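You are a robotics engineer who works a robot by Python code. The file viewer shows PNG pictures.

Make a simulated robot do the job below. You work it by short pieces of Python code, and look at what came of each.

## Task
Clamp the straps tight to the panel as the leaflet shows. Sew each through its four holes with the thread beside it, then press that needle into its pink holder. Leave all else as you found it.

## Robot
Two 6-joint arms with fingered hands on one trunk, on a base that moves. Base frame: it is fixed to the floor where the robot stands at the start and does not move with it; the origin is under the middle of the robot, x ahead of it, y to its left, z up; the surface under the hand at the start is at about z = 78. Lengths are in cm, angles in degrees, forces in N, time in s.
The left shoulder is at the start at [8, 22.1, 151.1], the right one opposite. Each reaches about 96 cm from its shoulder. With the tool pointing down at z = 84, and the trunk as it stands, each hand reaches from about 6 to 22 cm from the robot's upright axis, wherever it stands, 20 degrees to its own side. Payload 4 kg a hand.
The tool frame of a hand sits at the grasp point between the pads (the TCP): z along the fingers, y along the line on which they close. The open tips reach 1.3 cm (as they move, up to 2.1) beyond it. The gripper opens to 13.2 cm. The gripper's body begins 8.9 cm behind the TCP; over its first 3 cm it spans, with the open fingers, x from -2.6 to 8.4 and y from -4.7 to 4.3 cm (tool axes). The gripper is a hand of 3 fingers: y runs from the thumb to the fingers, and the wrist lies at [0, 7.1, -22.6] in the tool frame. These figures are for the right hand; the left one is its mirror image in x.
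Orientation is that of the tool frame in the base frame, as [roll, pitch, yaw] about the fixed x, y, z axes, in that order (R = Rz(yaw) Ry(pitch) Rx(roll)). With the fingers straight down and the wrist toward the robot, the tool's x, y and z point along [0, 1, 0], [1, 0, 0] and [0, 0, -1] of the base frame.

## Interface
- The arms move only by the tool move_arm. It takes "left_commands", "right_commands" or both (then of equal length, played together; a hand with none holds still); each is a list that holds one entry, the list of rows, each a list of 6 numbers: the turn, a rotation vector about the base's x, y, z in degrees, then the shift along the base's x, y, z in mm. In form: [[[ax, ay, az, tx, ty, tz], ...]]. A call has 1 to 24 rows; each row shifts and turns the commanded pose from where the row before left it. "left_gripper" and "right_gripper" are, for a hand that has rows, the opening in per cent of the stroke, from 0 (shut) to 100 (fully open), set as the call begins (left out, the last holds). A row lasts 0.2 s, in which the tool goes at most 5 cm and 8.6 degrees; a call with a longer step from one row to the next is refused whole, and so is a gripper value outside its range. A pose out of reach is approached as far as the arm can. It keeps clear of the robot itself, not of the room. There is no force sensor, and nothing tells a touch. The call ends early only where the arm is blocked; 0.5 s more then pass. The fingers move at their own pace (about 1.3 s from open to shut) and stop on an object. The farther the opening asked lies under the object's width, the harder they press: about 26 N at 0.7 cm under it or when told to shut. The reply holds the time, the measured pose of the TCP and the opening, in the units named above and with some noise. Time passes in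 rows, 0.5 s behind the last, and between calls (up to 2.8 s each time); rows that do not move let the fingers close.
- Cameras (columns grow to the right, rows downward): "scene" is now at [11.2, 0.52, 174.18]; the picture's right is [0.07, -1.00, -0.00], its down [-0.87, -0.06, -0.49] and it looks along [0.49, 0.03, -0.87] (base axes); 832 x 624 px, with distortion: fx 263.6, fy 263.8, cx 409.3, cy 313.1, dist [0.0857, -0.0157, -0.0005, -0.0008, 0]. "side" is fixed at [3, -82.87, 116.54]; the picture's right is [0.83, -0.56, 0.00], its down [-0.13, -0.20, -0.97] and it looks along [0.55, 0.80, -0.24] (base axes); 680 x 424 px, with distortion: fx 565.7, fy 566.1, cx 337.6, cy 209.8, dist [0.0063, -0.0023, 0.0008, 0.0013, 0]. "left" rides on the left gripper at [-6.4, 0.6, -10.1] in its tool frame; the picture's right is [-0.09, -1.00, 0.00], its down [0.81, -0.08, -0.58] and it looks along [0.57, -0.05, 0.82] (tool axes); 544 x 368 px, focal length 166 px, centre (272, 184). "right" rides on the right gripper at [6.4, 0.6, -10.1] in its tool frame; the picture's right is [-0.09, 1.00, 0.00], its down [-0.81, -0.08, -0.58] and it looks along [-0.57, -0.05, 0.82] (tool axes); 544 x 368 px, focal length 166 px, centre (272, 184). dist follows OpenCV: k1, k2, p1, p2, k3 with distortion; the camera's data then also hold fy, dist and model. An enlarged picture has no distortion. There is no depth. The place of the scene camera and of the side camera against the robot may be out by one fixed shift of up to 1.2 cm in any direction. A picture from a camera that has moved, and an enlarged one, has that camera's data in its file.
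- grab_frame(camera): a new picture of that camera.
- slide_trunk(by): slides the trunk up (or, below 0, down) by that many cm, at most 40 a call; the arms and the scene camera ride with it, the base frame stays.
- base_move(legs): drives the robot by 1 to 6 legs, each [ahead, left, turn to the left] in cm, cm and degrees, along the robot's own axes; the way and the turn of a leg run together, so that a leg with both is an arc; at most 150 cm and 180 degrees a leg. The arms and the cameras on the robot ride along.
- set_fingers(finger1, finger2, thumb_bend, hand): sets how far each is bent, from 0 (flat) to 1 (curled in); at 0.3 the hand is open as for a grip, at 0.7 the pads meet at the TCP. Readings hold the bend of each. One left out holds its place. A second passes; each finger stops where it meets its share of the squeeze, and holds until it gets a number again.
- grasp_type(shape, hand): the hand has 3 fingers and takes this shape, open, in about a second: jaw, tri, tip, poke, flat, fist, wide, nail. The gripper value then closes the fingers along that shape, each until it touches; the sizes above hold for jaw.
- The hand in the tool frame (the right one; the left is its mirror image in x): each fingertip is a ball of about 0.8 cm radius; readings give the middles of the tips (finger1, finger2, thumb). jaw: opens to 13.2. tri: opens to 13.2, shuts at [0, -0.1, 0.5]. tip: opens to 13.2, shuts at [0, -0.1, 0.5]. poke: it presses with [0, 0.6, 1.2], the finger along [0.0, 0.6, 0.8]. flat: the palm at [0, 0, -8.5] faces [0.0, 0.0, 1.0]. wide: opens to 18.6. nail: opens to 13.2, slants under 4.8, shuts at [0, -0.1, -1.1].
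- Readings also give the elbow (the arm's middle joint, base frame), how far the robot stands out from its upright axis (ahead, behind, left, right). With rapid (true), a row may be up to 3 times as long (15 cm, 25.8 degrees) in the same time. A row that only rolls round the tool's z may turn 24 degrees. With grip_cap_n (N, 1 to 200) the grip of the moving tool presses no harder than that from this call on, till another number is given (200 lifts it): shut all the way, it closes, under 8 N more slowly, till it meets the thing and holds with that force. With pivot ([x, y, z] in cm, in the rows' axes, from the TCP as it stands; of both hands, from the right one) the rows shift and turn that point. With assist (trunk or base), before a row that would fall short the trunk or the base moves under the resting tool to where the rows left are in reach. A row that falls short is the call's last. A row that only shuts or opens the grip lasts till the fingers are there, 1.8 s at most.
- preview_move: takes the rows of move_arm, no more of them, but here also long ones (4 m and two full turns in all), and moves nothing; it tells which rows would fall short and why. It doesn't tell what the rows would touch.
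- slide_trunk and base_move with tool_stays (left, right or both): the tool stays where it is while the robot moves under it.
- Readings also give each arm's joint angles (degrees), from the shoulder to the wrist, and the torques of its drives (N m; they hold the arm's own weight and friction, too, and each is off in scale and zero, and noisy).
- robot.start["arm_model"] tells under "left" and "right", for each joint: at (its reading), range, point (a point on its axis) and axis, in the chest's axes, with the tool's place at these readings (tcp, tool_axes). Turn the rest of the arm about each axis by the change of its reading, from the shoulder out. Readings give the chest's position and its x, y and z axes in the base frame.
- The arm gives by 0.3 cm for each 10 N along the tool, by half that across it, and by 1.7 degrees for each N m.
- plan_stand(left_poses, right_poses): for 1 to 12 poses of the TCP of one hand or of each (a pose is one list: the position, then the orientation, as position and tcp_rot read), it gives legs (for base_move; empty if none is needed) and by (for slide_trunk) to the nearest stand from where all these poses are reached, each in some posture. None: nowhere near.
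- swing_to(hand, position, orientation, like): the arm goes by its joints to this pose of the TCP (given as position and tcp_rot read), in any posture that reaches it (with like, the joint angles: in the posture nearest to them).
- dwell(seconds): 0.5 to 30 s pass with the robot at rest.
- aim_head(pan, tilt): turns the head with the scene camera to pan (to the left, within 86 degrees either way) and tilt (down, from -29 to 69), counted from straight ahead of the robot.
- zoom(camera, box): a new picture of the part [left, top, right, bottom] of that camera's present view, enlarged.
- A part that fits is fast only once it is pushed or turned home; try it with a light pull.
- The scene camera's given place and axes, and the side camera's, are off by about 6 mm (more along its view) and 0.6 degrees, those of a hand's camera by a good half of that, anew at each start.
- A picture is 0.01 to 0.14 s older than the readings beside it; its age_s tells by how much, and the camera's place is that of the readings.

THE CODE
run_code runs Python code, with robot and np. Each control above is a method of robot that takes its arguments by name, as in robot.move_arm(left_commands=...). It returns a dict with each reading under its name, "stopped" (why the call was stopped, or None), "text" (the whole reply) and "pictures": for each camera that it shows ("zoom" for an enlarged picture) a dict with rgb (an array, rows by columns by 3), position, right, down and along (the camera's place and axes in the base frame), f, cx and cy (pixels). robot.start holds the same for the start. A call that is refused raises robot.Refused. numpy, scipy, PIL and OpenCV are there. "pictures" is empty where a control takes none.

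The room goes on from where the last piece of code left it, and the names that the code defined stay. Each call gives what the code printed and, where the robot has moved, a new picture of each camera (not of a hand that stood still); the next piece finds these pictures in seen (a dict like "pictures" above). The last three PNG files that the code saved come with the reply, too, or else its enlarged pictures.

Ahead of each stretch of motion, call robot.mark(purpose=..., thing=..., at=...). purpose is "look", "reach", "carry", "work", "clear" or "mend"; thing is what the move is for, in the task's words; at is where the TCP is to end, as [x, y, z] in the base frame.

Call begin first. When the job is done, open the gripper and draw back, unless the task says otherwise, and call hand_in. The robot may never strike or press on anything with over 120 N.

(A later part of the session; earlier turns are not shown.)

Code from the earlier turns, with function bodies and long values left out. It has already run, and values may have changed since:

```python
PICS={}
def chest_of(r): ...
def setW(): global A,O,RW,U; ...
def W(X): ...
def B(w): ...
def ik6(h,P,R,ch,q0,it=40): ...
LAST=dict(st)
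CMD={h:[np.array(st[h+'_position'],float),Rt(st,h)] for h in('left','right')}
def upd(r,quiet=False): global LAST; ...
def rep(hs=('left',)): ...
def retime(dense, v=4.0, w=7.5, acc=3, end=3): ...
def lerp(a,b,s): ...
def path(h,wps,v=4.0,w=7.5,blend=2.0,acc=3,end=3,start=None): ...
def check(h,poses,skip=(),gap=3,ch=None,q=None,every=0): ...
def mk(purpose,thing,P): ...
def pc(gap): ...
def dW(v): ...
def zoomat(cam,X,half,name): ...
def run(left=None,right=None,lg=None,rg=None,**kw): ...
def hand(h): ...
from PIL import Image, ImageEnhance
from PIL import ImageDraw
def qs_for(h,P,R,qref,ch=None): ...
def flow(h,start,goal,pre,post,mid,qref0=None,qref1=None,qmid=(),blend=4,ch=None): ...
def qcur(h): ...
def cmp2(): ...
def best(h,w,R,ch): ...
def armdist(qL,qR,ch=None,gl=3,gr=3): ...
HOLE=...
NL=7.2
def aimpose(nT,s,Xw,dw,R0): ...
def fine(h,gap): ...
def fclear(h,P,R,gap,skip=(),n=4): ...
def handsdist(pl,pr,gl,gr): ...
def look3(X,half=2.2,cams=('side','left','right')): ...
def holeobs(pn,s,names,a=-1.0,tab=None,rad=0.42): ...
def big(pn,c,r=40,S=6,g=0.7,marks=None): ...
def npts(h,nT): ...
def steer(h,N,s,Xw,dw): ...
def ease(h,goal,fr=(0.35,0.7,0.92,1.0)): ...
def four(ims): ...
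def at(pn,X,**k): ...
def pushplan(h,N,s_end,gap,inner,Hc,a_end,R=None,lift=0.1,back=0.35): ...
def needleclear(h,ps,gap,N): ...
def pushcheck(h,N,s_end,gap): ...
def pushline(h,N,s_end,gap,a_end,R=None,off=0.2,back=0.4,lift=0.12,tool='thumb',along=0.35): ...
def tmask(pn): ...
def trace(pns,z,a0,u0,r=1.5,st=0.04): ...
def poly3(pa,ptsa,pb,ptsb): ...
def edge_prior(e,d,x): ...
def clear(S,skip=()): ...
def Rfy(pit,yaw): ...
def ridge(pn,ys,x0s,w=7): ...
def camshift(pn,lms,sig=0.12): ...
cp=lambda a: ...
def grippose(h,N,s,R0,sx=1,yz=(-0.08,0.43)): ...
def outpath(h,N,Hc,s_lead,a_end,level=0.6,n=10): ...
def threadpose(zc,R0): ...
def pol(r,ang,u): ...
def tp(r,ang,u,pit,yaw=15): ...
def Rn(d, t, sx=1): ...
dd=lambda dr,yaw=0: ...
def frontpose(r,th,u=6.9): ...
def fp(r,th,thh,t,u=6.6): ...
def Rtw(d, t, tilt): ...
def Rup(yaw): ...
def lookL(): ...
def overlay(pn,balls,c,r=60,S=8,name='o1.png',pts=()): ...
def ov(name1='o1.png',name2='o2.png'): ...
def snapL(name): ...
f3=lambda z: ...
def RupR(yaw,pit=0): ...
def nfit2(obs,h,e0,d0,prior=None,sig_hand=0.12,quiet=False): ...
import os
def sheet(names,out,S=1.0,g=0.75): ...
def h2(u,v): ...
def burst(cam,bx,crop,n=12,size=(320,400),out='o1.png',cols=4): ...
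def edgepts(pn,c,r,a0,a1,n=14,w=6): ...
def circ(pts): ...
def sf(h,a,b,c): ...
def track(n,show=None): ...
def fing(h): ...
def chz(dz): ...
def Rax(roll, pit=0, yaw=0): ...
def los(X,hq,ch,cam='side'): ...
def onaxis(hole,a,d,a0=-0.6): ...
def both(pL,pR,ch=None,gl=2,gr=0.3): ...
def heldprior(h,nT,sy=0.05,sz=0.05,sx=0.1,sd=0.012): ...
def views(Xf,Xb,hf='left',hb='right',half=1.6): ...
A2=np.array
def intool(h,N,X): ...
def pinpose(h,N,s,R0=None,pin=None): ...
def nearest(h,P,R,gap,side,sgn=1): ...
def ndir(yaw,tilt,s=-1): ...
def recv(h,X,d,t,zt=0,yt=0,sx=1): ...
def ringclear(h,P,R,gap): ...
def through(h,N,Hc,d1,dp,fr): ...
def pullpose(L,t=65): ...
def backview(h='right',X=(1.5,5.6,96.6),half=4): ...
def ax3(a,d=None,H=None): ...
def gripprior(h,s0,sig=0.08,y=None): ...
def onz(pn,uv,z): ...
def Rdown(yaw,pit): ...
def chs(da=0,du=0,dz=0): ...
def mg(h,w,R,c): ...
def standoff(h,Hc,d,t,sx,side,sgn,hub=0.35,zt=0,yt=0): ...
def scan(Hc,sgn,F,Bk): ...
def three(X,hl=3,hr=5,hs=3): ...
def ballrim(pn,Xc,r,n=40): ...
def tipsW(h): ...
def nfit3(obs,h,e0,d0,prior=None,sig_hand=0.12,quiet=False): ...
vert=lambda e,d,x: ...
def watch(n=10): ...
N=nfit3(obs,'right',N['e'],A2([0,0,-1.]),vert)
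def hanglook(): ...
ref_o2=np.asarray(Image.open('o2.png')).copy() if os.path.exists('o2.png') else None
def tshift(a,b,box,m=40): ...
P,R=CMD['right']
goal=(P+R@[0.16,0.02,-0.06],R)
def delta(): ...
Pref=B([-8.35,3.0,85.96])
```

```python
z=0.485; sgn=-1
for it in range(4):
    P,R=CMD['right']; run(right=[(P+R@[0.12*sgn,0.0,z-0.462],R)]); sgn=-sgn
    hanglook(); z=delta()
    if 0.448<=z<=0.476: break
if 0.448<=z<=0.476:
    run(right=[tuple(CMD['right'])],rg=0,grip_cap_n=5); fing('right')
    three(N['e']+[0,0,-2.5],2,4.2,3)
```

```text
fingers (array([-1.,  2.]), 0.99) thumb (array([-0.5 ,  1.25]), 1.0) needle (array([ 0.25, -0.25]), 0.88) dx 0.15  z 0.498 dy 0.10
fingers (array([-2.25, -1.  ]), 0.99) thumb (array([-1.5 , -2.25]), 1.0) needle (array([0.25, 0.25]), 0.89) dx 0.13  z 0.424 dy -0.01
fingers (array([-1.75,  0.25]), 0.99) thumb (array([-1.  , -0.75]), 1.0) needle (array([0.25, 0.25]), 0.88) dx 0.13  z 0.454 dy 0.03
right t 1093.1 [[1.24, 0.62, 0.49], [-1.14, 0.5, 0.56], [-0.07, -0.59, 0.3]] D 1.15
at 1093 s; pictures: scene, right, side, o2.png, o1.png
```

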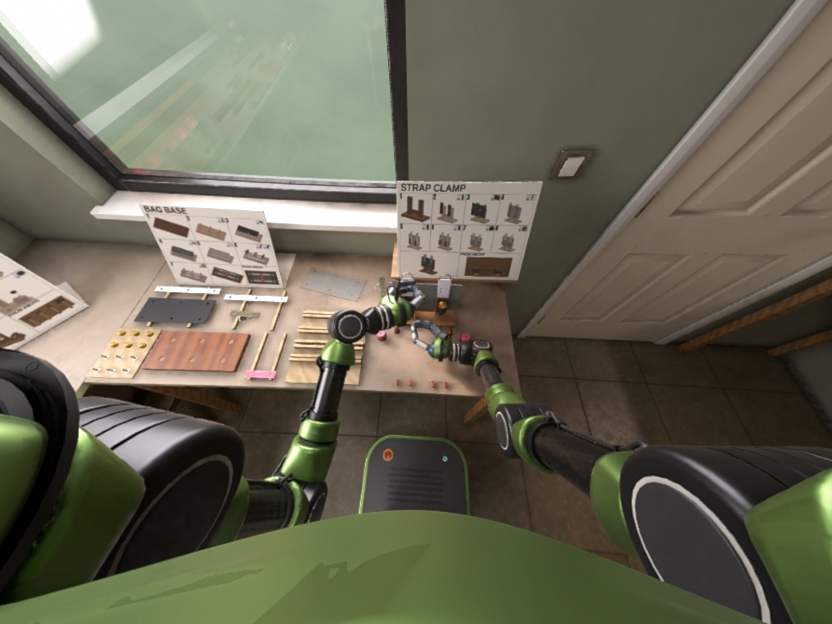

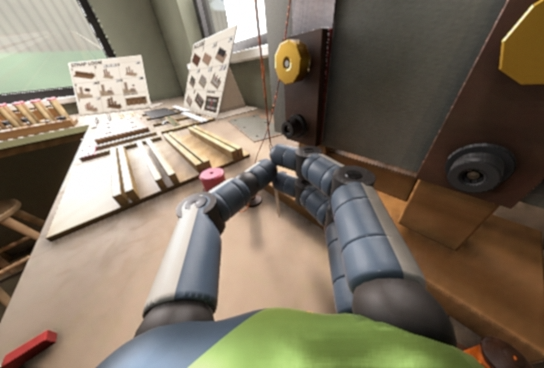

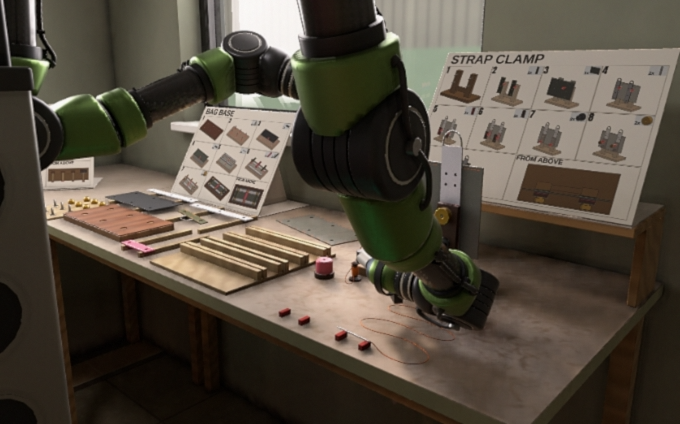

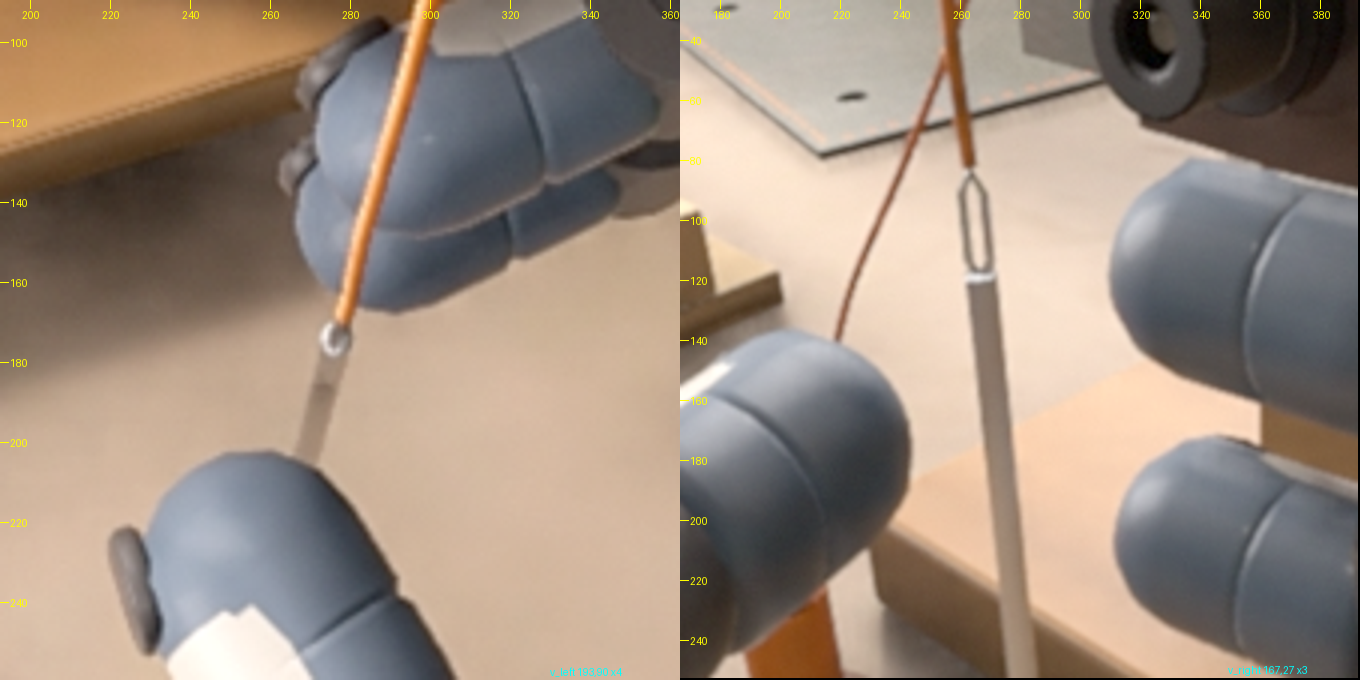

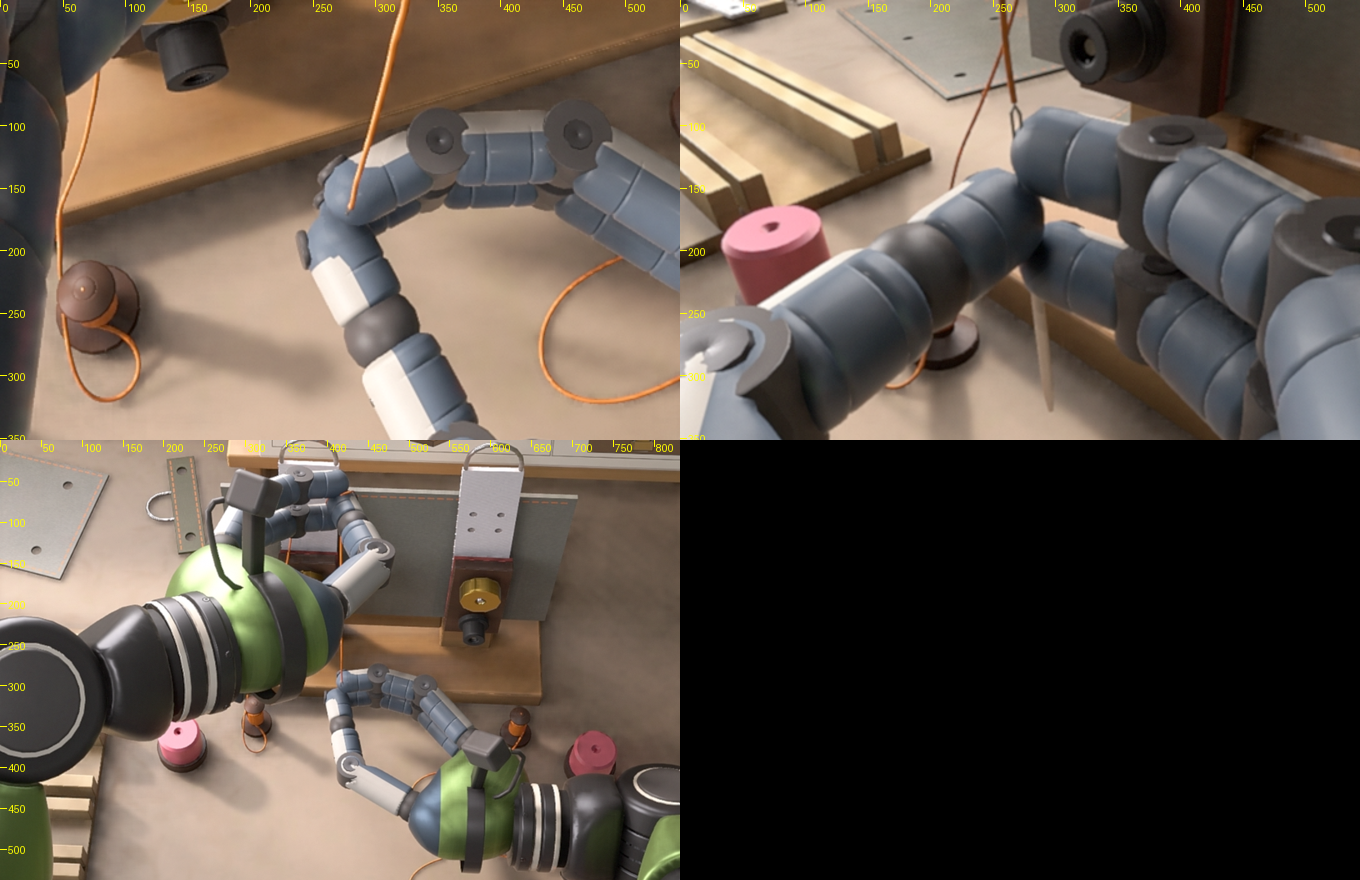

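```python
upd(robot.dwell(seconds=1.5)); fing('right'); print(LAST['right_bend'])
hanglook()
```

```text
right t 1094.6 [[1.24, 0.62, 0.49], [-1.14, 0.5, 0.56], [0.02, -0.52, 0.25]] D 1.08
[0.71, 0.71, 0.7]
at 1095 s; pictures: scene, side, o2.png
```

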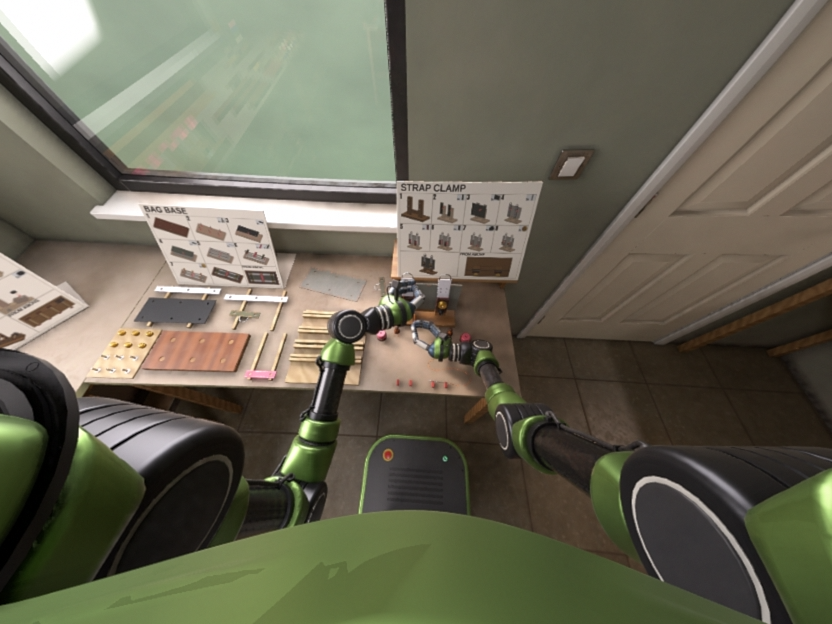

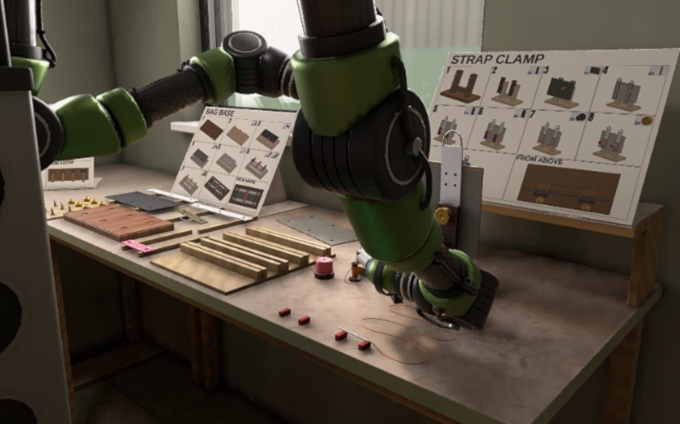

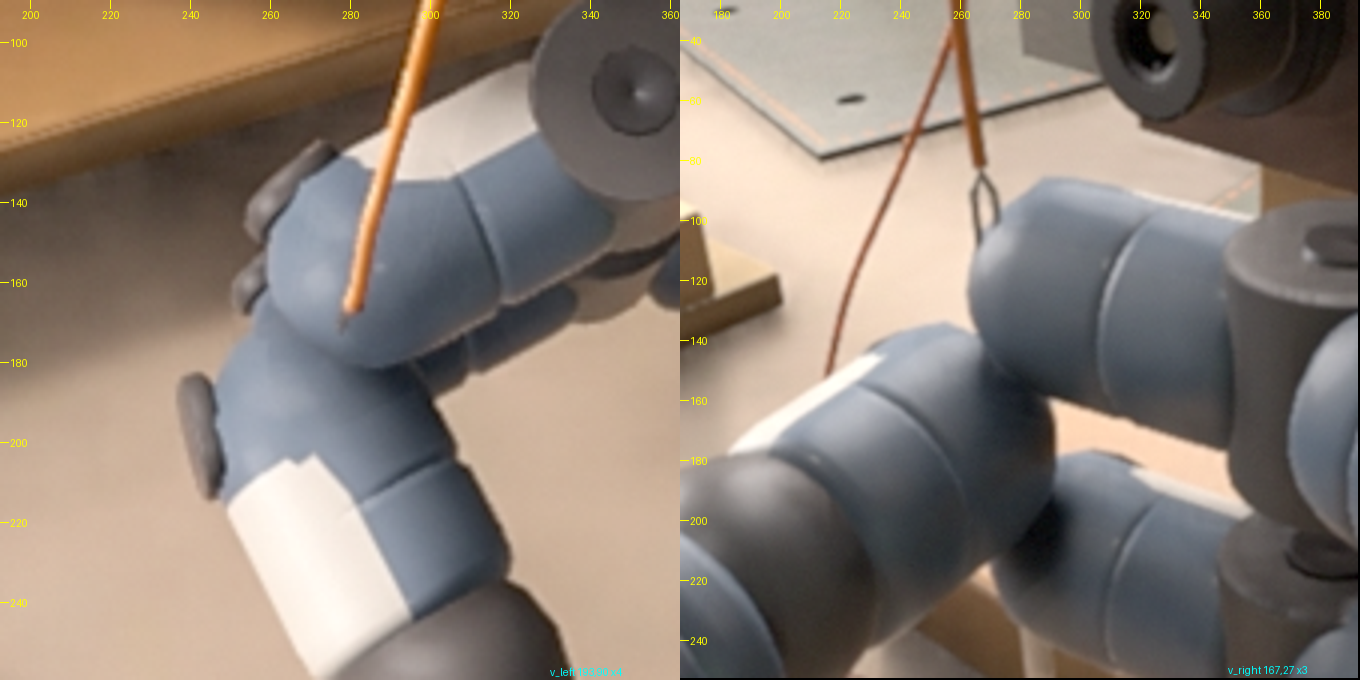

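```python
obs=[('v_right','eye',(267,84),2),('v_right','tip',(296.5,328),2.5),('v_left','eye',(279.5,167.5),1.5)]
N=nfit3(obs,'right',N['e'],A2([0,0,-1.]),lambda e,d,x:list(gripprior('right',2.0,0.04)(e,d,x))+[(hand('right')[1].T@d)[2]/0.015]); nR=dict(N['T']['right'])
Hc=A2([-0.6,5.03,99.23])
for yaw,tilt in((0,0),(-3,3),(-3,5),(-4,6),(-6,8)):
    d=ndir(yaw,tilt,1); print(yaw,tilt,'R',[(t,yt,standoff('right',Hc,d,t,-1,-1,1,yt=yt)[0]) for t in(-45,) for yt in(-8,-6,0,6,8)],'L',[(t,yt,standoff('left',Hc,d,t,-1,1,1,yt=yt)[0]) for t in(50,) for yt in(-6,0,6)])
```

```text
eye [-8.13  3.31 88.12] tip [-8.04  3.18 80.92] dir [0.013, -0.018, -1.0] 
  offs L [0.06 0.   0.01] R [-0.06 -0.   -0.01] side [0. 0. 0.] scene [0. 0. 0.] 
  res [-0.1  0.3 -0.  -0.2 -0.1 -0.2  0.4 -0.1 -0.2]
   right tool: s at thumb 2.07 (from tip 5.13) y,z there [-0.04  0.48] dir [-1.0, 0.02, -0.003] sd [0.04 0.04 0.04]
0 0 R [(-45, -8, np.float64(2.4)), (-45, -6, np.float64(2.48)), (-45, 0, np.float64(2.7)), (-45, 6, np.float64(3.17)), (-45, 8, np.float64(3.32))] L [(50, -6, np.float64(3.02)), (50, 0, np.float64(2.7)), (50, 6, np.float64(2.48))]
-3 3 R [(-45, -8, np.float64(2.31)), (-45, -6, np.float64(2.39)), (-45, 0, np.float64(2.64)), (-45, 6, np.float64(2.93)), (-45, 8, np.float64(3.02))] L [(50, -6, np.float64(2.79)), (50, 0, np.float64(2.54)), (50, 6, np.float64(2.31))]
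-3 5 R [(-45, -8, np.float64(2.25)), (-45, -6, np.float64(2.31)), (-45, 0, np.float64(2.56)), (-45, 6, np.float64(2.84)), (-45, 8, np.float64(2.93))] L [(50, -6, np.float64(2.76)), (50, 0, np.float64(2.52)), (50, 6, np.float64(2.28))]
-4 6 R [(-45, -8, np.float64(2.25)), (-45, -6, np.float64(2.29)), (-45, 0, np.float64(2.54)), (-45, 6, np.float64(2.82)), (-45, 8, np.float64(2.91))] L [(50, -6, np.float64(2.7)), (50, 0, np.float64(2.47)), (50, 6, np.float64(2.22))]
-6 8 R [(-45, -8, np.float64(2.26)), (-45, -6, np.float64(2.3)), (-45, 0, np.float64(2.51)), (-45, 6, np.float64(2.77)), (-45, 8, np.float64(2.87))] L [(50, -6, np.float64(2.61)), (50, 0, np.float64(2.37)), (50, 6, np.float64(2.13))]
at 1095 s; pictures: none, as the robot has not moved
```

```python
d3=ndir(-3,5,1); Hc3=A2([-0.6,5.03,99.23]); ch=chest_of(LAST)
for ta in(-4.5,):
  Xt=Hc3+d3*(ta+0.6)/d3[0]
  for tR in(-45,-50):
    PR,RR=aimpose(nR,NL,Xt,d3,RW@Rn(d3,tR,-1)); print(tR,W(PR),best('right',W(PR),RR,ch))
    for tL in(45,55,65):
        PL,RL=recv('left',Xt-1.25*d3,d3,tL,0,0,-1); print('   L',tL,best('left',W(PL),RL,ch),handsdist((PL,RL),(PR,RR),1.5,-0.4),handsdist((PL,RL),(PR,RR),-0.4,1.5),fclear('left',PL,RL,1.5,n=2))
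for tR in(-40,-45,-50):
    P,R=recv('right',Hc3-2.28*d3,d3,tR,0,-7,-1); print('end',tR,W(P),best('right',W(P),R,ch),ringclear('right',P,R,0),fclear('right',P,R,0,skip=('sL',),n=3))
    P,R=recv('right',Hc3-(2.28+7.5)*d3,d3,tR,0,-7,-1); print('   start',best('right',W(P),R,ch))
for tL in(40,50,60):
    P,R=recv('left',Hc3+2.28*d3,d3,tL,0,6,-1); print('L back',tL,W(P),best('left',W(P),R,ch),ringclear('left',P,R,1.5),handsdist((P,R),recv('right',Hc3-2.28*d3,d3,-45,0,-7,-1),1.5,2.5))
```

```text
-45 [-9.65  5.2  98.81] [(8, [-21, 12, 100, 3, -107, -65])]
   L 45 [(17, [5, 16, 79, 86, -98, 89]), (17, [5, 16, 79, -94, 98, -91])] (np.float64(0.3), 'thumb', 'hub') (np.float64(0.2), 'thumb', 'hub') [(2.0, 'sL', 'hub'), (2.3, 'pan', 'hub')]
   L 55 [(15, [7, 17, 70, 95, -100, 83]), (15, [7, 17, 70, -85, 100, -97])] (np.float64(0.6), 'thumb', 'hub') (np.float64(0.6), 'thumb', 'hub') [(1.9, 'sL', 'hub'), (2.2, 'pan', 'hub')]
   L 65 [(11, [8, 20, 59, 103, -104, 77]), (11, [8, 20, 59, -77, 104, -103])] (np.float64(0.6), 'thumb', 'hub') (np.float64(0.6), 'thumb', 'hub') [(1.8, 'redL', 'hub'), (1.9, 'sL', 'hub')]
-50 [-9.65  5.17 98.78] [(12, [-19, 11, 100, 8, -103, -66])]
   L 45 [(17, [5, 16, 79, 86, -98, 89]), (17, [5, 16, 79, -94, 98, -91])] (np.float64(0.4), 'thumb', 'hub') (np.float64(0.3), 'thumb', 'hub') [(2.0, 'sL', 'hub'), (2.3, 'pan', 'hub')]
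   L 55 [(15, [7, 17, 70, 95, -100, 83]), (15, [7, 17, 70, -85, 100, -97])] (np.float64(0.6), 'thumb', 'hub') (np.float64(0.6), 'thumb', 'hub') [(1.9, 'sL', 'hub'), (2.2, 'pan', 'hub')]
   L 65 [(11, [8, 20, 59, 103, -104, 77]), (11, [8, 20, 59, -77, 104, -103])] (np.float64(0.6), 'thumb', 'hub') (np.float64(0.6), 'thumb', 'hub') [(1.8, 'redL', 'hub'), (1.9, 'sL', 'hub')]
end -40 [-2.93  4.97 99.43] [(13, [-20, 21, 89, -4, -102, -73])] (-0.06, 'hub') [(-0.2, 'sR', 'palm'), (0.2, 'pan', 'fing'), (0.5, 'gL', 'fing')]
   start [(10, [-24, 11, 103, -4, -105, -70])]
end -45 [-2.93  4.93 99.42] [(16, [-18, 20, 90, 1, -99, -74])] (-0.19, 'palm') [(-0.2, 'sR', 'palm'), (0.2, 'pan', 'fing'), (0.5, 'gL', 'fing')]
   start [(13, [-22, 10, 103, 1, -102, -70])]
end -50 [-2.93  4.9  99.4 ] [(19, [-16, 19, 89, 7, -96, -75])] (-0.11, 'palm') [(-0.6, 'sR', 'box'), (0.2, 'pan', 'fing'), (0.5, 'gL', 'fing')]
   start [(16, [-20, 8, 103, 6, -99, -71])]
L back 40 [ 1.68  5.28 99.68] [(16, [3, 29, 62, 80, -99, 81]), (16, [3, 29, 62, -100, 99, -99])] (0.16, 'thumb') (np.float64(1.1), 'thumb', 'hub')
L back 50 [ 1.69  5.32 99.61] [(14, [5, 32, 52, 88, -101, 74]), (14, [5, 32, 52, -92, 101, -106])] (0.36, 'thumb') (np.float64(1.1), 'thumb', 'hub')
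L back 60 [ 1.69  5.34 99.54] [(9, [6, 36, 37, 95, -106, 65]), (9, [6, 37, 37, -85, 106, -115])] (0.4, 'thumb') (np.float64(1.3), 'thumb', 'hub')
at 1095 s; pictures: none, as the robot has not moved
```

```python
def ringclear2(h,P,R,gap):
    X,r,t=fine(h,gap); Xw=W(P+X@R.T); out=[]
    for uc in(5.85,-5.85):
        an=np.linspace(0,np.pi,15); pts=np.r_[np.c_[np.full(15,-0.9),uc+1.75*np.cos(an),105.15+1.75*np.sin(an)],[[-0.9,uc+du,z] for du in np.linspace(-1.9,1.9,7) for z in(101.5,102.5,103.5,104.3)]]
        D=np.linalg.norm(Xw[:,None]-pts[None],axis=2)-r[:,None]-0.15; i=D.min(1).argmin(); out.append((round(float(D.min()),2),t[i]))
    return out
for tR in(-30,-35,-40):
    P,R=recv('right',Hc3-2.28*d3,d3,tR,0,-7,-1); print('end',tR,best('right',W(P),R,ch),ringclear2('right',P,R,0),standoff('right',Hc3,d3,tR,-1,-1,1,yt=-7))
    P,R=recv('right',Hc3-(2.28+7.5)*d3,d3,tR,0,-7,-1); print('   start',best('right',W(P),R,ch))
Xt=Hc3+d3*(-4.5+0.6)/d3[0]
PR,RR=aimpose(nR,NL,Xt,d3,RW@Rn(d3,-48,-1)); PL,RL=recv('left',Xt-1.25*d3,d3,55,0,0,-1)
# stretch 1
P0,R0=CMD['right']; P1=P0+dW([-4.5,-2.5,4.5]); R1=lerp((P0,R0),(PR,RR),0.12)[1]
pR1=path('right',[(P1,R1)],v=2.0,w=5,acc=3,end=2)
PL0,RL0=CMD['left']; PL1=B([-7.0,2.5,105]); pL1=path('left',[(PL1,RL0)],v=1.3,acc=3,end=2)
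check('right',pR1,gap=0); check('left',pL1,gap=0); both(pL1,pR1,gl=0,gr=0)
# stretch 2
q1R=qs_for('right',P1,R1,qcur('right')); q1L=qs_for('left',PL1,RL0,qcur('left'))
dn=flow('right',(P1,R1),(PR,RR),dW([-0.3,0,0.5]),dW([-1.0,-0.3,-0.2]),[B([-13.5,1,96])],qref0=q1R,qref1=[-19,11,100,8,-103,-66],blend=4)
pR2=retime(dn,2.5,6); check('right',pR2,gap=0,q=q1R,every=3)
PLp=PL-RL[:,2]*2.5
dn=flow('left',(PL1,RL0),(PLp,RL),-RL0[:,2]*1.0,-RL[:,2]*2.0,[B([-9,9,108]),B([-7,12,105])],qref0=q1L,qref1=[7,17,70,95,-100,83],blend=4)
pL2=retime(dn,2.5,6); check('left',pL2,gap=1.5,q=q1L,every=3); print(len(pR2),len(pL2))
def both2(pL,pR,qa,qb,gl=2,gr=0.3):
    ch=chest_of(LAST); out=[]
    for i in range(max(len(pL),len(pR))):
        l,r=pL[min(i,len(pL)-1)],pR[min(i,len(pR)-1)]; qa,_=ik6('left',*l,ch,qa); qb,_=ik6('right',*r,ch,qb); out.append((armdist(qa,qb,ch,gl,gr),handsdist(l,r,gl,gr)[0]))
    print('arms',min(o[0] for o in out),[float(o[0][0]) for o in out],'\n hands',[float(o[1]) for o in out])
both2(pL2,pR2,q1L,q1R,1.5,0)
```

```text
end -30 [(8, [-24, 24, 87, -14, -107, -72])] [(-0.1, 'hub'), (1.12, 'palm')] (np.float64(2.33), np.str_('hub'))
   start [(4, [-29, 15, 100, -14, -111, -69])]
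end -35 [(11, [-22, 23, 88, -9, -104, -73])] [(-0.1, 'hub'), (0.45, 'palm')] (np.float64(2.3), np.str_('hub'))
   start [(7, [-27, 13, 102, -9, -108, -69])]
end -40 [(13, [-20, 21, 89, -4, -102, -73])] [(-0.06, 'hub'), (-0.03, 'palm')] (np.float64(2.28), np.str_('hub'))
   start [(10, [-24, 11, 103, -4, -105, -70])]
right 5 rows; ikerr 0.0 joint margin (np.float64(21.1), 4, array([  1.,  -0.,  69.,  79., -94., -30.])) max step 8 end q [  1.  -0.  69.  79. -94. -30.] 
   clear [(2.7, 'holdR', 'wrist', 0), (2.7, 'table', 'wrist', 0), (3.8, 'capR', 'finger', 0), (5.6, 'nutR', 'finger', 2)]
left 5 rows; ikerr 0.0 joint margin (np.float64(24.8), 0, array([-10., -12., 122.,  58., -63.,  48.])) max step 2 end q [-12. -12. 116.  60. -58.  44.] 
   clear [(4.0, 'sL', 'tip', 3), (5.7, 'pan', 'tip', 4), (6.2, 'gL', 'tip', 4), (7.9, 'sR', 'tip', 1)]
arms [(np.float64(10.3), 'finger', 'cam', 4), (np.float64(10.7), 'finger', 'cam', 3), (np.float64(11.9), 'finger', 'cam', 2)] [14.8, 13.5, 11.9, 10.7, 10.3]
   0 [-13.1   0.3  91.2] [  1.  -1.  71.  79. -94. -30.] [(7.2, 'nutR', 'finger'), (7.5, 'capR', 'finger')]
   3 [-13.3   0.5  92.6] [  1.   1.  76.  68. -99. -35.] [(6.5, 'nutR', 'finger'), (8.1, 'capR', 'finger')]
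   6 [-13.4   0.8  94.2] [  -0.    2.   83.   56. -103.  -41.] [(6.7, 'nutR', 'finger'), (7.9, 'redR', 'finger')]
   9 [-13.2   1.4  95.7] [  -3.    4.   89.   45. -106.  -48.] [(8.2, 'nutL', 'tip'), (8.2, 'nutR', 'finger')]
   12 [-12.6   2.4  96.9] [  -8.    6.   94.   32. -107.  -54.] [(7.8, 'nutL', 'tip'), (8.0, 'pan', 'box')]
   15 [-11.7   3.8  97.8] [ -14.    8.   99.   19. -106.  -60.] [(6.1, 'sR', 'box'), (7.3, 'nutL', 'tip')]
   18 [-10.4   4.9  98.6] [ -20.   10.  101.    6. -105.  -65.] [(5.2, 'sR', 'box'), (6.8, 'nutL', 'tip')]
right 20 rows; ikerr 0.0 joint margin (np.float64(8.3), 12, array([  -8.,    6.,   94.,   32., -107.,  -54.])) max step 5 end q [ -20.   11.  100.    6. -105.  -65.] 
   clear [(4.5, 'sR', 'box', 19), (6.3, 'nutL', 'tip', 19), (6.4, 'nutR', 'finger', 4), (6.5, 'sL', 'tip', 19)]
   0 [ -7.7   2.8 105.3] [-12. -13. 118.  60. -59.  44.] [(4.4, 'sL', 'tip'), (6.2, 'pan', 'tip')]
   3 [ -8.6   5.2 106.5] [ -3. -10. 120.  65. -74.  58.] [(5.0, 'sL', 'tip'), (7.7, 'pan', 'tip')]
   6 [ -8.7   8.3 107.3] [  6.  -3. 117.  75. -89.  74.] [(5.3, 'sL', 'tip'), (7.9, 'pan', 'tip')]
   9 [ -7.6  11.1 105.8] [ 12.   6. 104.  85. -98.  84.] [(5.5, 'sL', 'tip'), (6.0, 'pan', 'tip')]
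   12 [ -6.1  10.5 102.7] [  12.   14.   83.   93. -103.   88.] [(3.1, 'pan', 'tip'), (3.9, 'sL', 'tip')]
   15 [ -5.8   7.8 100.4] [   9.   17.   72.   95. -103.   86.] [(2.5, 'pan', 'tip'), (2.5, 'sL', 'tip')]
left 16 rows; ikerr 0.0 joint margin (np.float64(11.0), 13, array([  11.,   17.,   75.,   95., -104.,   88.])) max step 8 end q [   9.   17.   72.   95. -103.   86.] 
   clear [(2.5, 'pan', 'tip', 15), (2.5, 'sL', 'tip', 15), (3.1, 'gL', 'tip', 15)]
20 16
arms (np.float64(1.0), 'tip', 'tip') [9.9, 10.4, 11.3, 11.3, 11.4, 11.5, 11.6, 11.6, 11.4, 10.9, 10.3, 9.4, 7.8, 6.2, 4.4, 3.3, 2.7, 2.3, 1.8, 1.0] 
 hands [10.9, 10.8, 10.8, 10.8, 10.9, 11.1, 11.2, 11.2, 11.0, 10.6, 10.1, 9.2, 7.7, 5.9, 4.0, 2.8, 2.3, 1.8, 1.4, 0.6]
at 1095 s; pictures: none, as the robot has not moved
```

```python
mk('carry','left needle',PR)
run(left=pL1,right=pR1); fing('right')
e,d=npts('right',nR); three(e+2.5*d,6,4.2,3)
```

```text
right t 1096.1 [[1.24, 0.62, 0.49], [-1.14, 0.5, 0.56], [0.02, -0.52, 0.25]] D 1.08
at 1097 s; pictures: scene, right, left, side, o1.png
```

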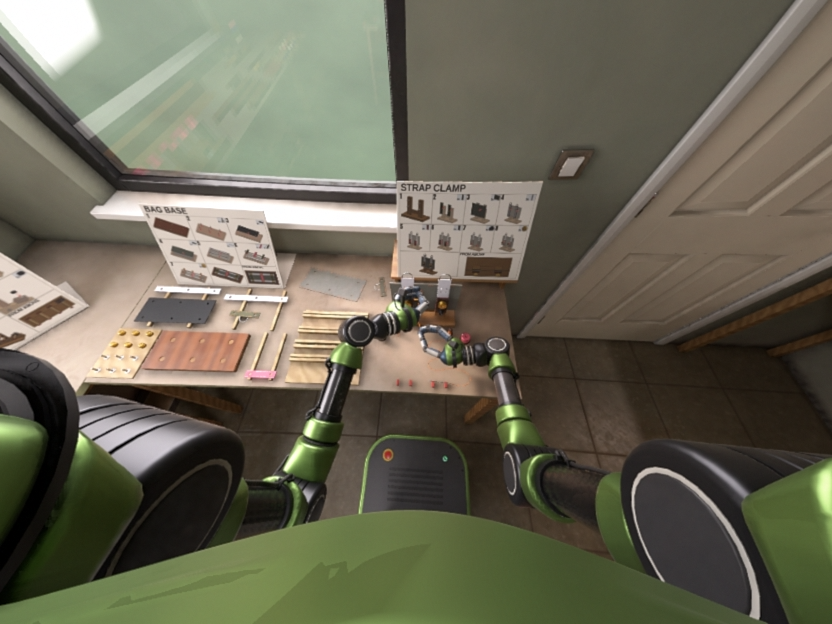

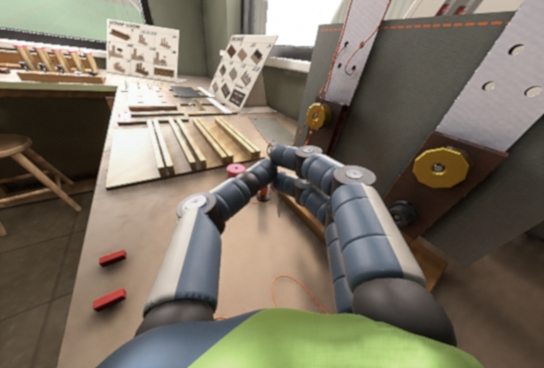

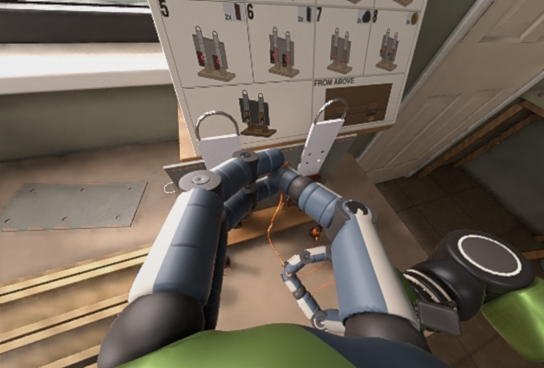

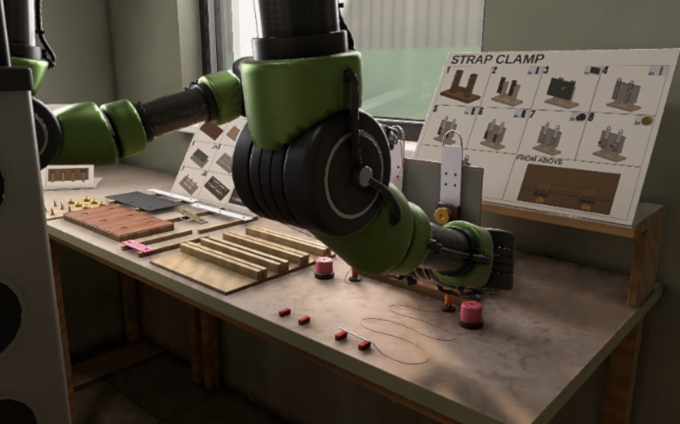

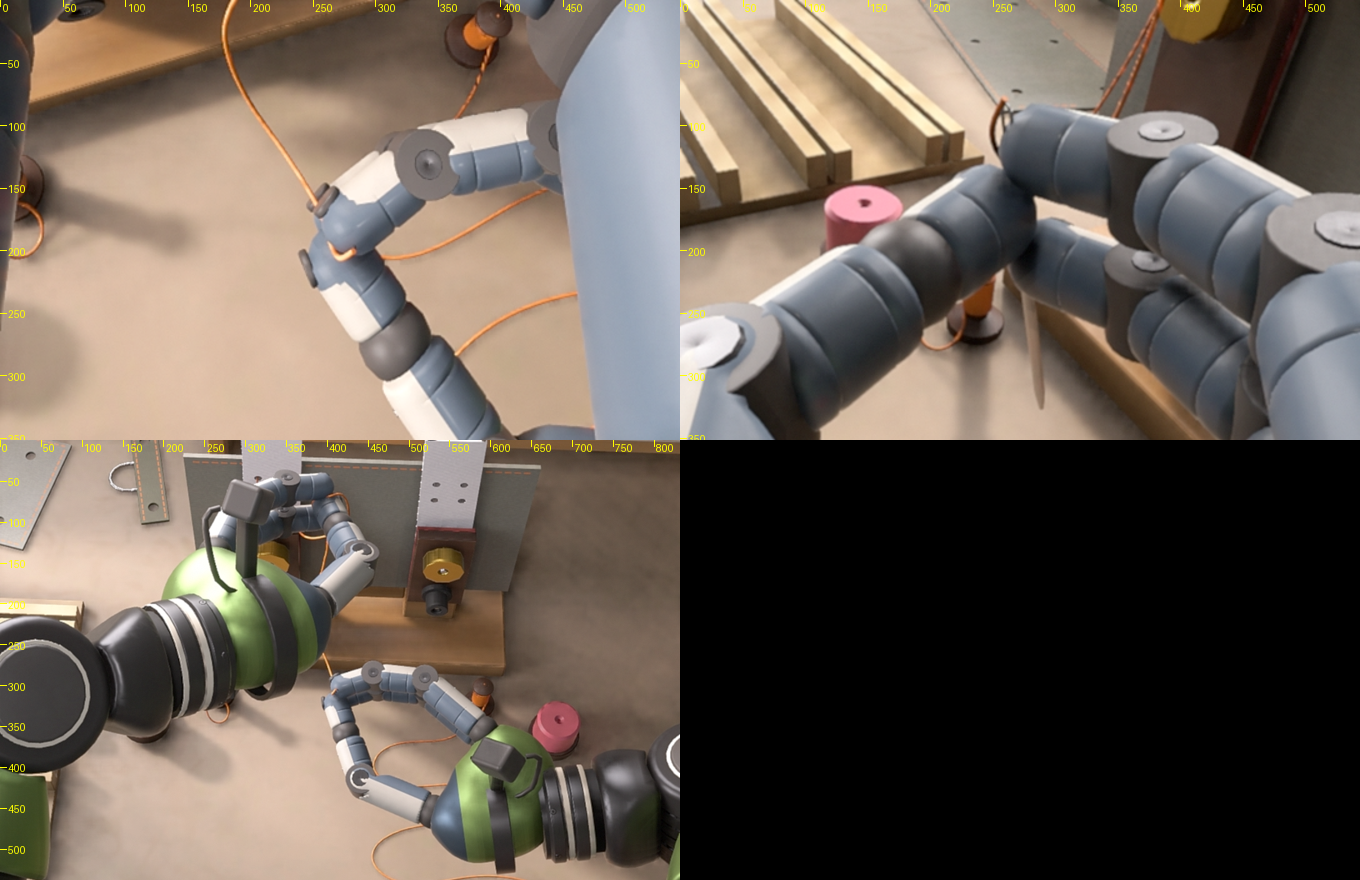

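```python
dn=flow('left',(PL1,RL0),(PLp,RL),-RL0[:,2]*3.0,-RL[:,2]*2.0,[B([-10.5,9,107.5]),B([-7.5,12,105])],qref0=q1L,qref1=[7,17,70,95,-100,83],blend=4)
pL2=[(PL1,RL0)]*2+retime(dn,2.2,6); check('left',pL2,gap=1.5); both2(pL2,pR2,q1L,q1R,1.5,0)
run(left=pL2,right=pR2,lg=pc(1.6),grip_cap_n=5); fing('right'); rep(('left','right'))
e,d=npts('right',nR)
def quad(X,hl=4,hr=4,hs=4,Xs=None,hsc=5):
    zoomat('left',X,hl,'v_left'); zoomat('right',X,hr,'v_right'); zoomat('side',X if Xs is None else Xs,hs,'v_side'); zoomat('scene',X if Xs is None else Xs,hsc,'v_scene')
    im=Image.new('RGB',(1360,880))
    for i,n in enumerate(('v_left','v_right','v_side','v_scene')):
        os.remove(n+'.png'); a=np.asarray(PICS[n]['rgb']).astype(float)/255; a=(a-a.min())/(np.percentile(a,99.7)-a.min()); x=Image.fromarray((np.clip(a,0,1)**0.8*255).astype(np.uint8)); H,Wd=a.shape[:2]
        k=min(680/Wd,440/H) if n=='v_scene' else 680/Wd; x=x.resize((int(round(Wd*k)),int(round(H*k))),Image.BICUBIC).crop((0,0,680,440)); dr=ImageDraw.Draw(x)
        for t in range(0,Wd,50): dr.line([((t+.5)*k,0),((t+.5)*k,6)],fill=(255,255,0)); dr.text(((t+.5)*k+2,2),str(t),fill=(255,255,0))
        for t in range(50,H,50): dr.line([(0,(t+.5)*k),(6,(t+.5)*k)],fill=(255,255,0)); dr.text((8,(t+.5)*k-5),str(t),fill=(255,255,0))
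        im.paste(x,((i%2)*680,(i//2)*440))
    im.save('o1.png')
quad(e+5*d,4,4,14,B([-6,4,90]))
```

```text
left 19 rows; ikerr 0.0 joint margin (np.float64(10.9), 16, array([  11.,   17.,   75.,   95., -104.,   88.])) max step 8 end q [   9.   17.   72.   95. -103.   86.] 
   clear [(2.5, 'pan', 'tip', 18), (2.5, 'sL', 'tip', 18), (3.1, 'gL', 'tip', 17)]
arms (np.float64(1.0), 'tip', 'tip') [9.9, 9.7, 9.3, 9.0, 9.4, 9.4, 9.4, 9.4, 9.4, 9.3, 9.2, 9.0, 8.7, 8.0, 6.8, 5.3, 3.9, 2.5, 1.8, 1.0] 
 hands [10.7, 10.3, 9.7, 9.3, 9.2, 9.0, 9.0, 9.0, 9.1, 9.0, 8.9, 8.8, 8.6, 8.0, 6.7, 5.1, 3.5, 2.1, 1.4, 0.6]
right t 1103.2 [[1.24, 0.62, 0.49], [-1.14, 0.5, 0.56], [0.02, -0.52, 0.25]] D 1.08
left t 1103.2 W [ -5.7    7.73 100.27] meas-cmd [ 0.05 -0.05 -0.09] [ 0.   0.1 -0.1] gap 1.59 q [   9.   16.   74.   95. -102.   87.]
right t 1103.2 W [-9.52  5.17 98.69] meas-cmd [ 0.13 -0.01 -0.1 ] [-0.1 -0.4  0.2] gap 0.0 q [ -20.   11.  102.    6. -105.  -65.]
at 1105 s; pictures: scene, right, left, side, o1.png
```

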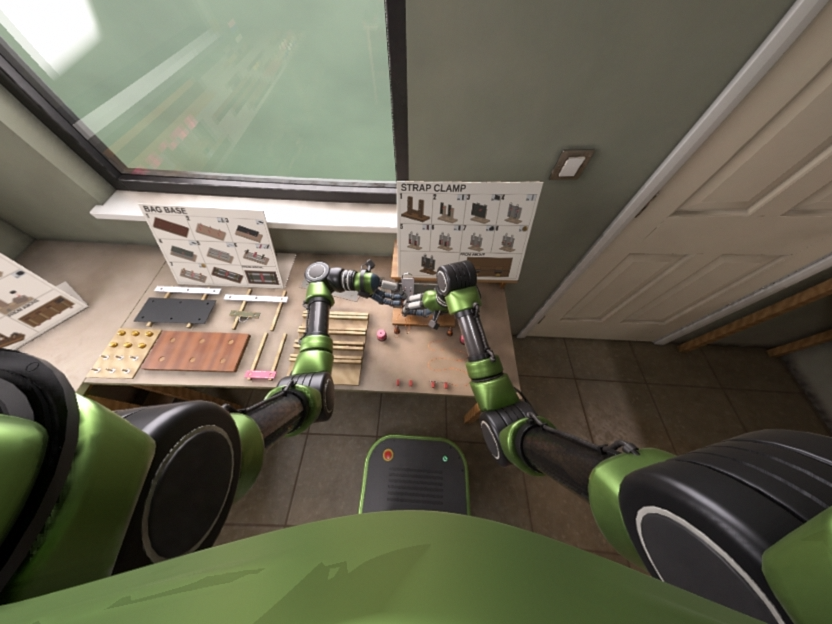

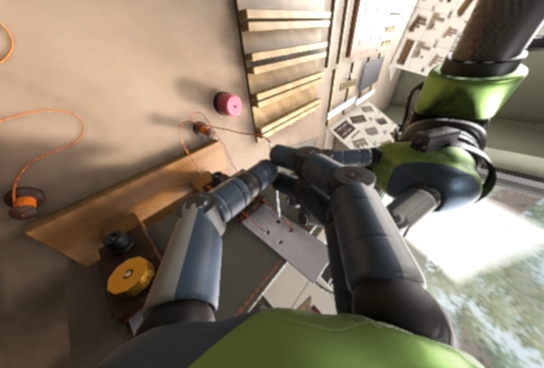

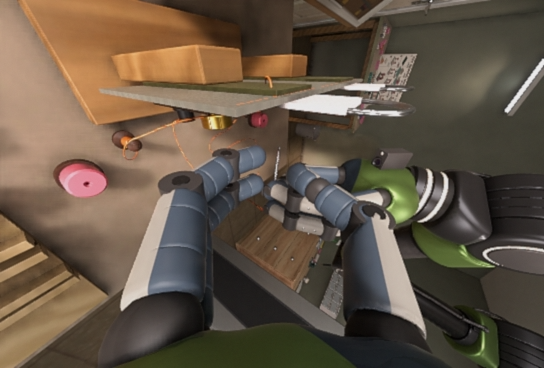

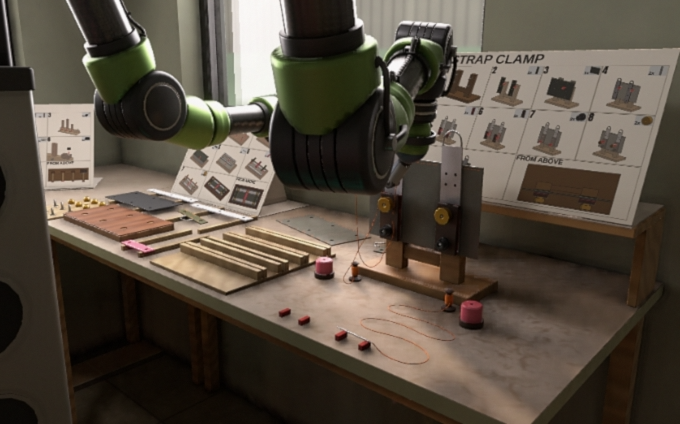

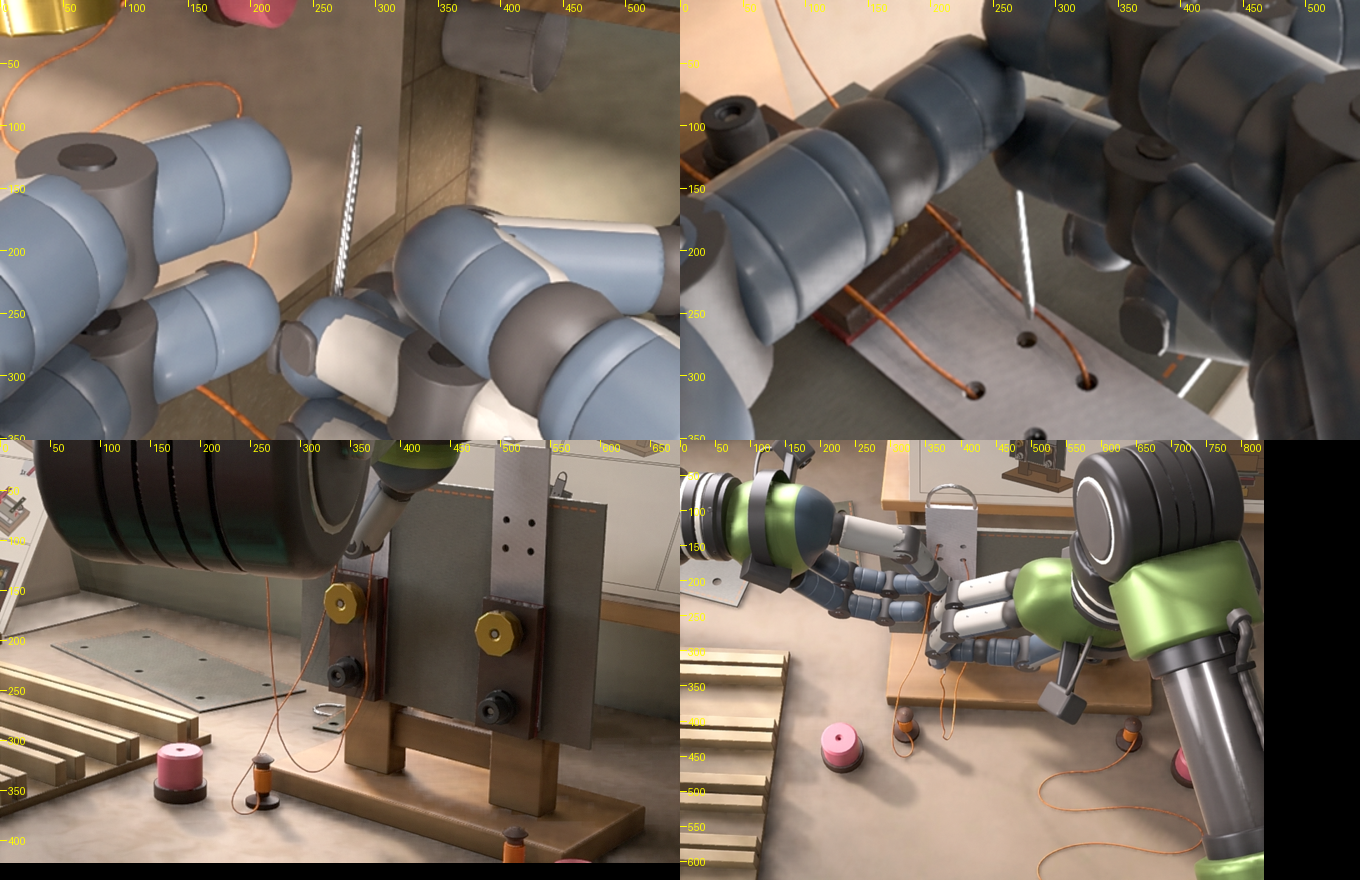

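```python
HW=lambda s,k:A2([-1.0,*HOLE[(s,k)]])
obs=[('v_left','tip',(287,101),2),('v_left','on',(270,230),1.5),('v_right','tip',(281,256),2),('v_right','on',(271,158),1.5),('v_right',HW('L','uo'),(325,305),1.5),('v_right',HW('L','lo'),(277,272),1.5),('v_right',HW('L','li'),(236,312),1.5)]
N=nfit3(obs,['right','left'],e,d,heldprior('right',nR))
Pg,Rg=grippose('left',N,NL-1.28,CMD['left'][1],sx=-1,yz=(-0.08,0.46)); print(W(Pg),W(PL))
pL=path('left',[(Pg,Rg)],v=1.0,acc=2,end=3); print(needleclear('left',pL,1.6,N),handsdist((Pg,Rg),tuple(CMD['right']),1.6,-0.5))
mk('reach','left needle',Pg); run(left=pL); rep(('left',))
quad(N['e']+5.6*N['d'],2.6,2.6,4)
```

```text
eye [-11.61   5.73  98.3 ] tip [-4.45  5.37 98.99] dir [0.994, -0.05, 0.096] 
  offs L [ 0.06 -0.01 -0.03] R [-0.11  0.13  0.08] side [0. 0. 0.] scene [0. 0. 0.] 
  res [ 0.2 -0.2  0.2  0.4 -0.5 -0.8  0.2  0.1  0.3 -0.2 -0.2 -0.1 -0.2  0.9 -0.4  0.   0.1 -0.3]
   right tool: s at thumb 2.05 (from tip 5.15) y,z there [-0.    0.46] dir [-1.0, 0.021, -0.006] sd [0.07 0.03 0.05]
   left tool: s at thumb 6.01 (from tip 1.19) y,z there [-0.18  2.67] dir [-1.0, -0.006, -0.008] sd [0.06 0.03 0.12]
[-5.84  5.9  99.16] [-5.73  5.72 98.93]
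[(1.36, 'thumb'), (0.81, 'thumb'), (0.62, 'thumb'), (0.59, 'thumb')] (np.float64(0.5), 'thumb', 'hub')
left t 1105.9 W [-5.74  5.8  99.09] meas-cmd [ 0.1  -0.1  -0.07] [ 0.  -0.  -0.1] gap 1.59 q [   7.   16.   73.   95. -100.   84.]
at 1106 s; pictures: scene, left, side, o1.png
```

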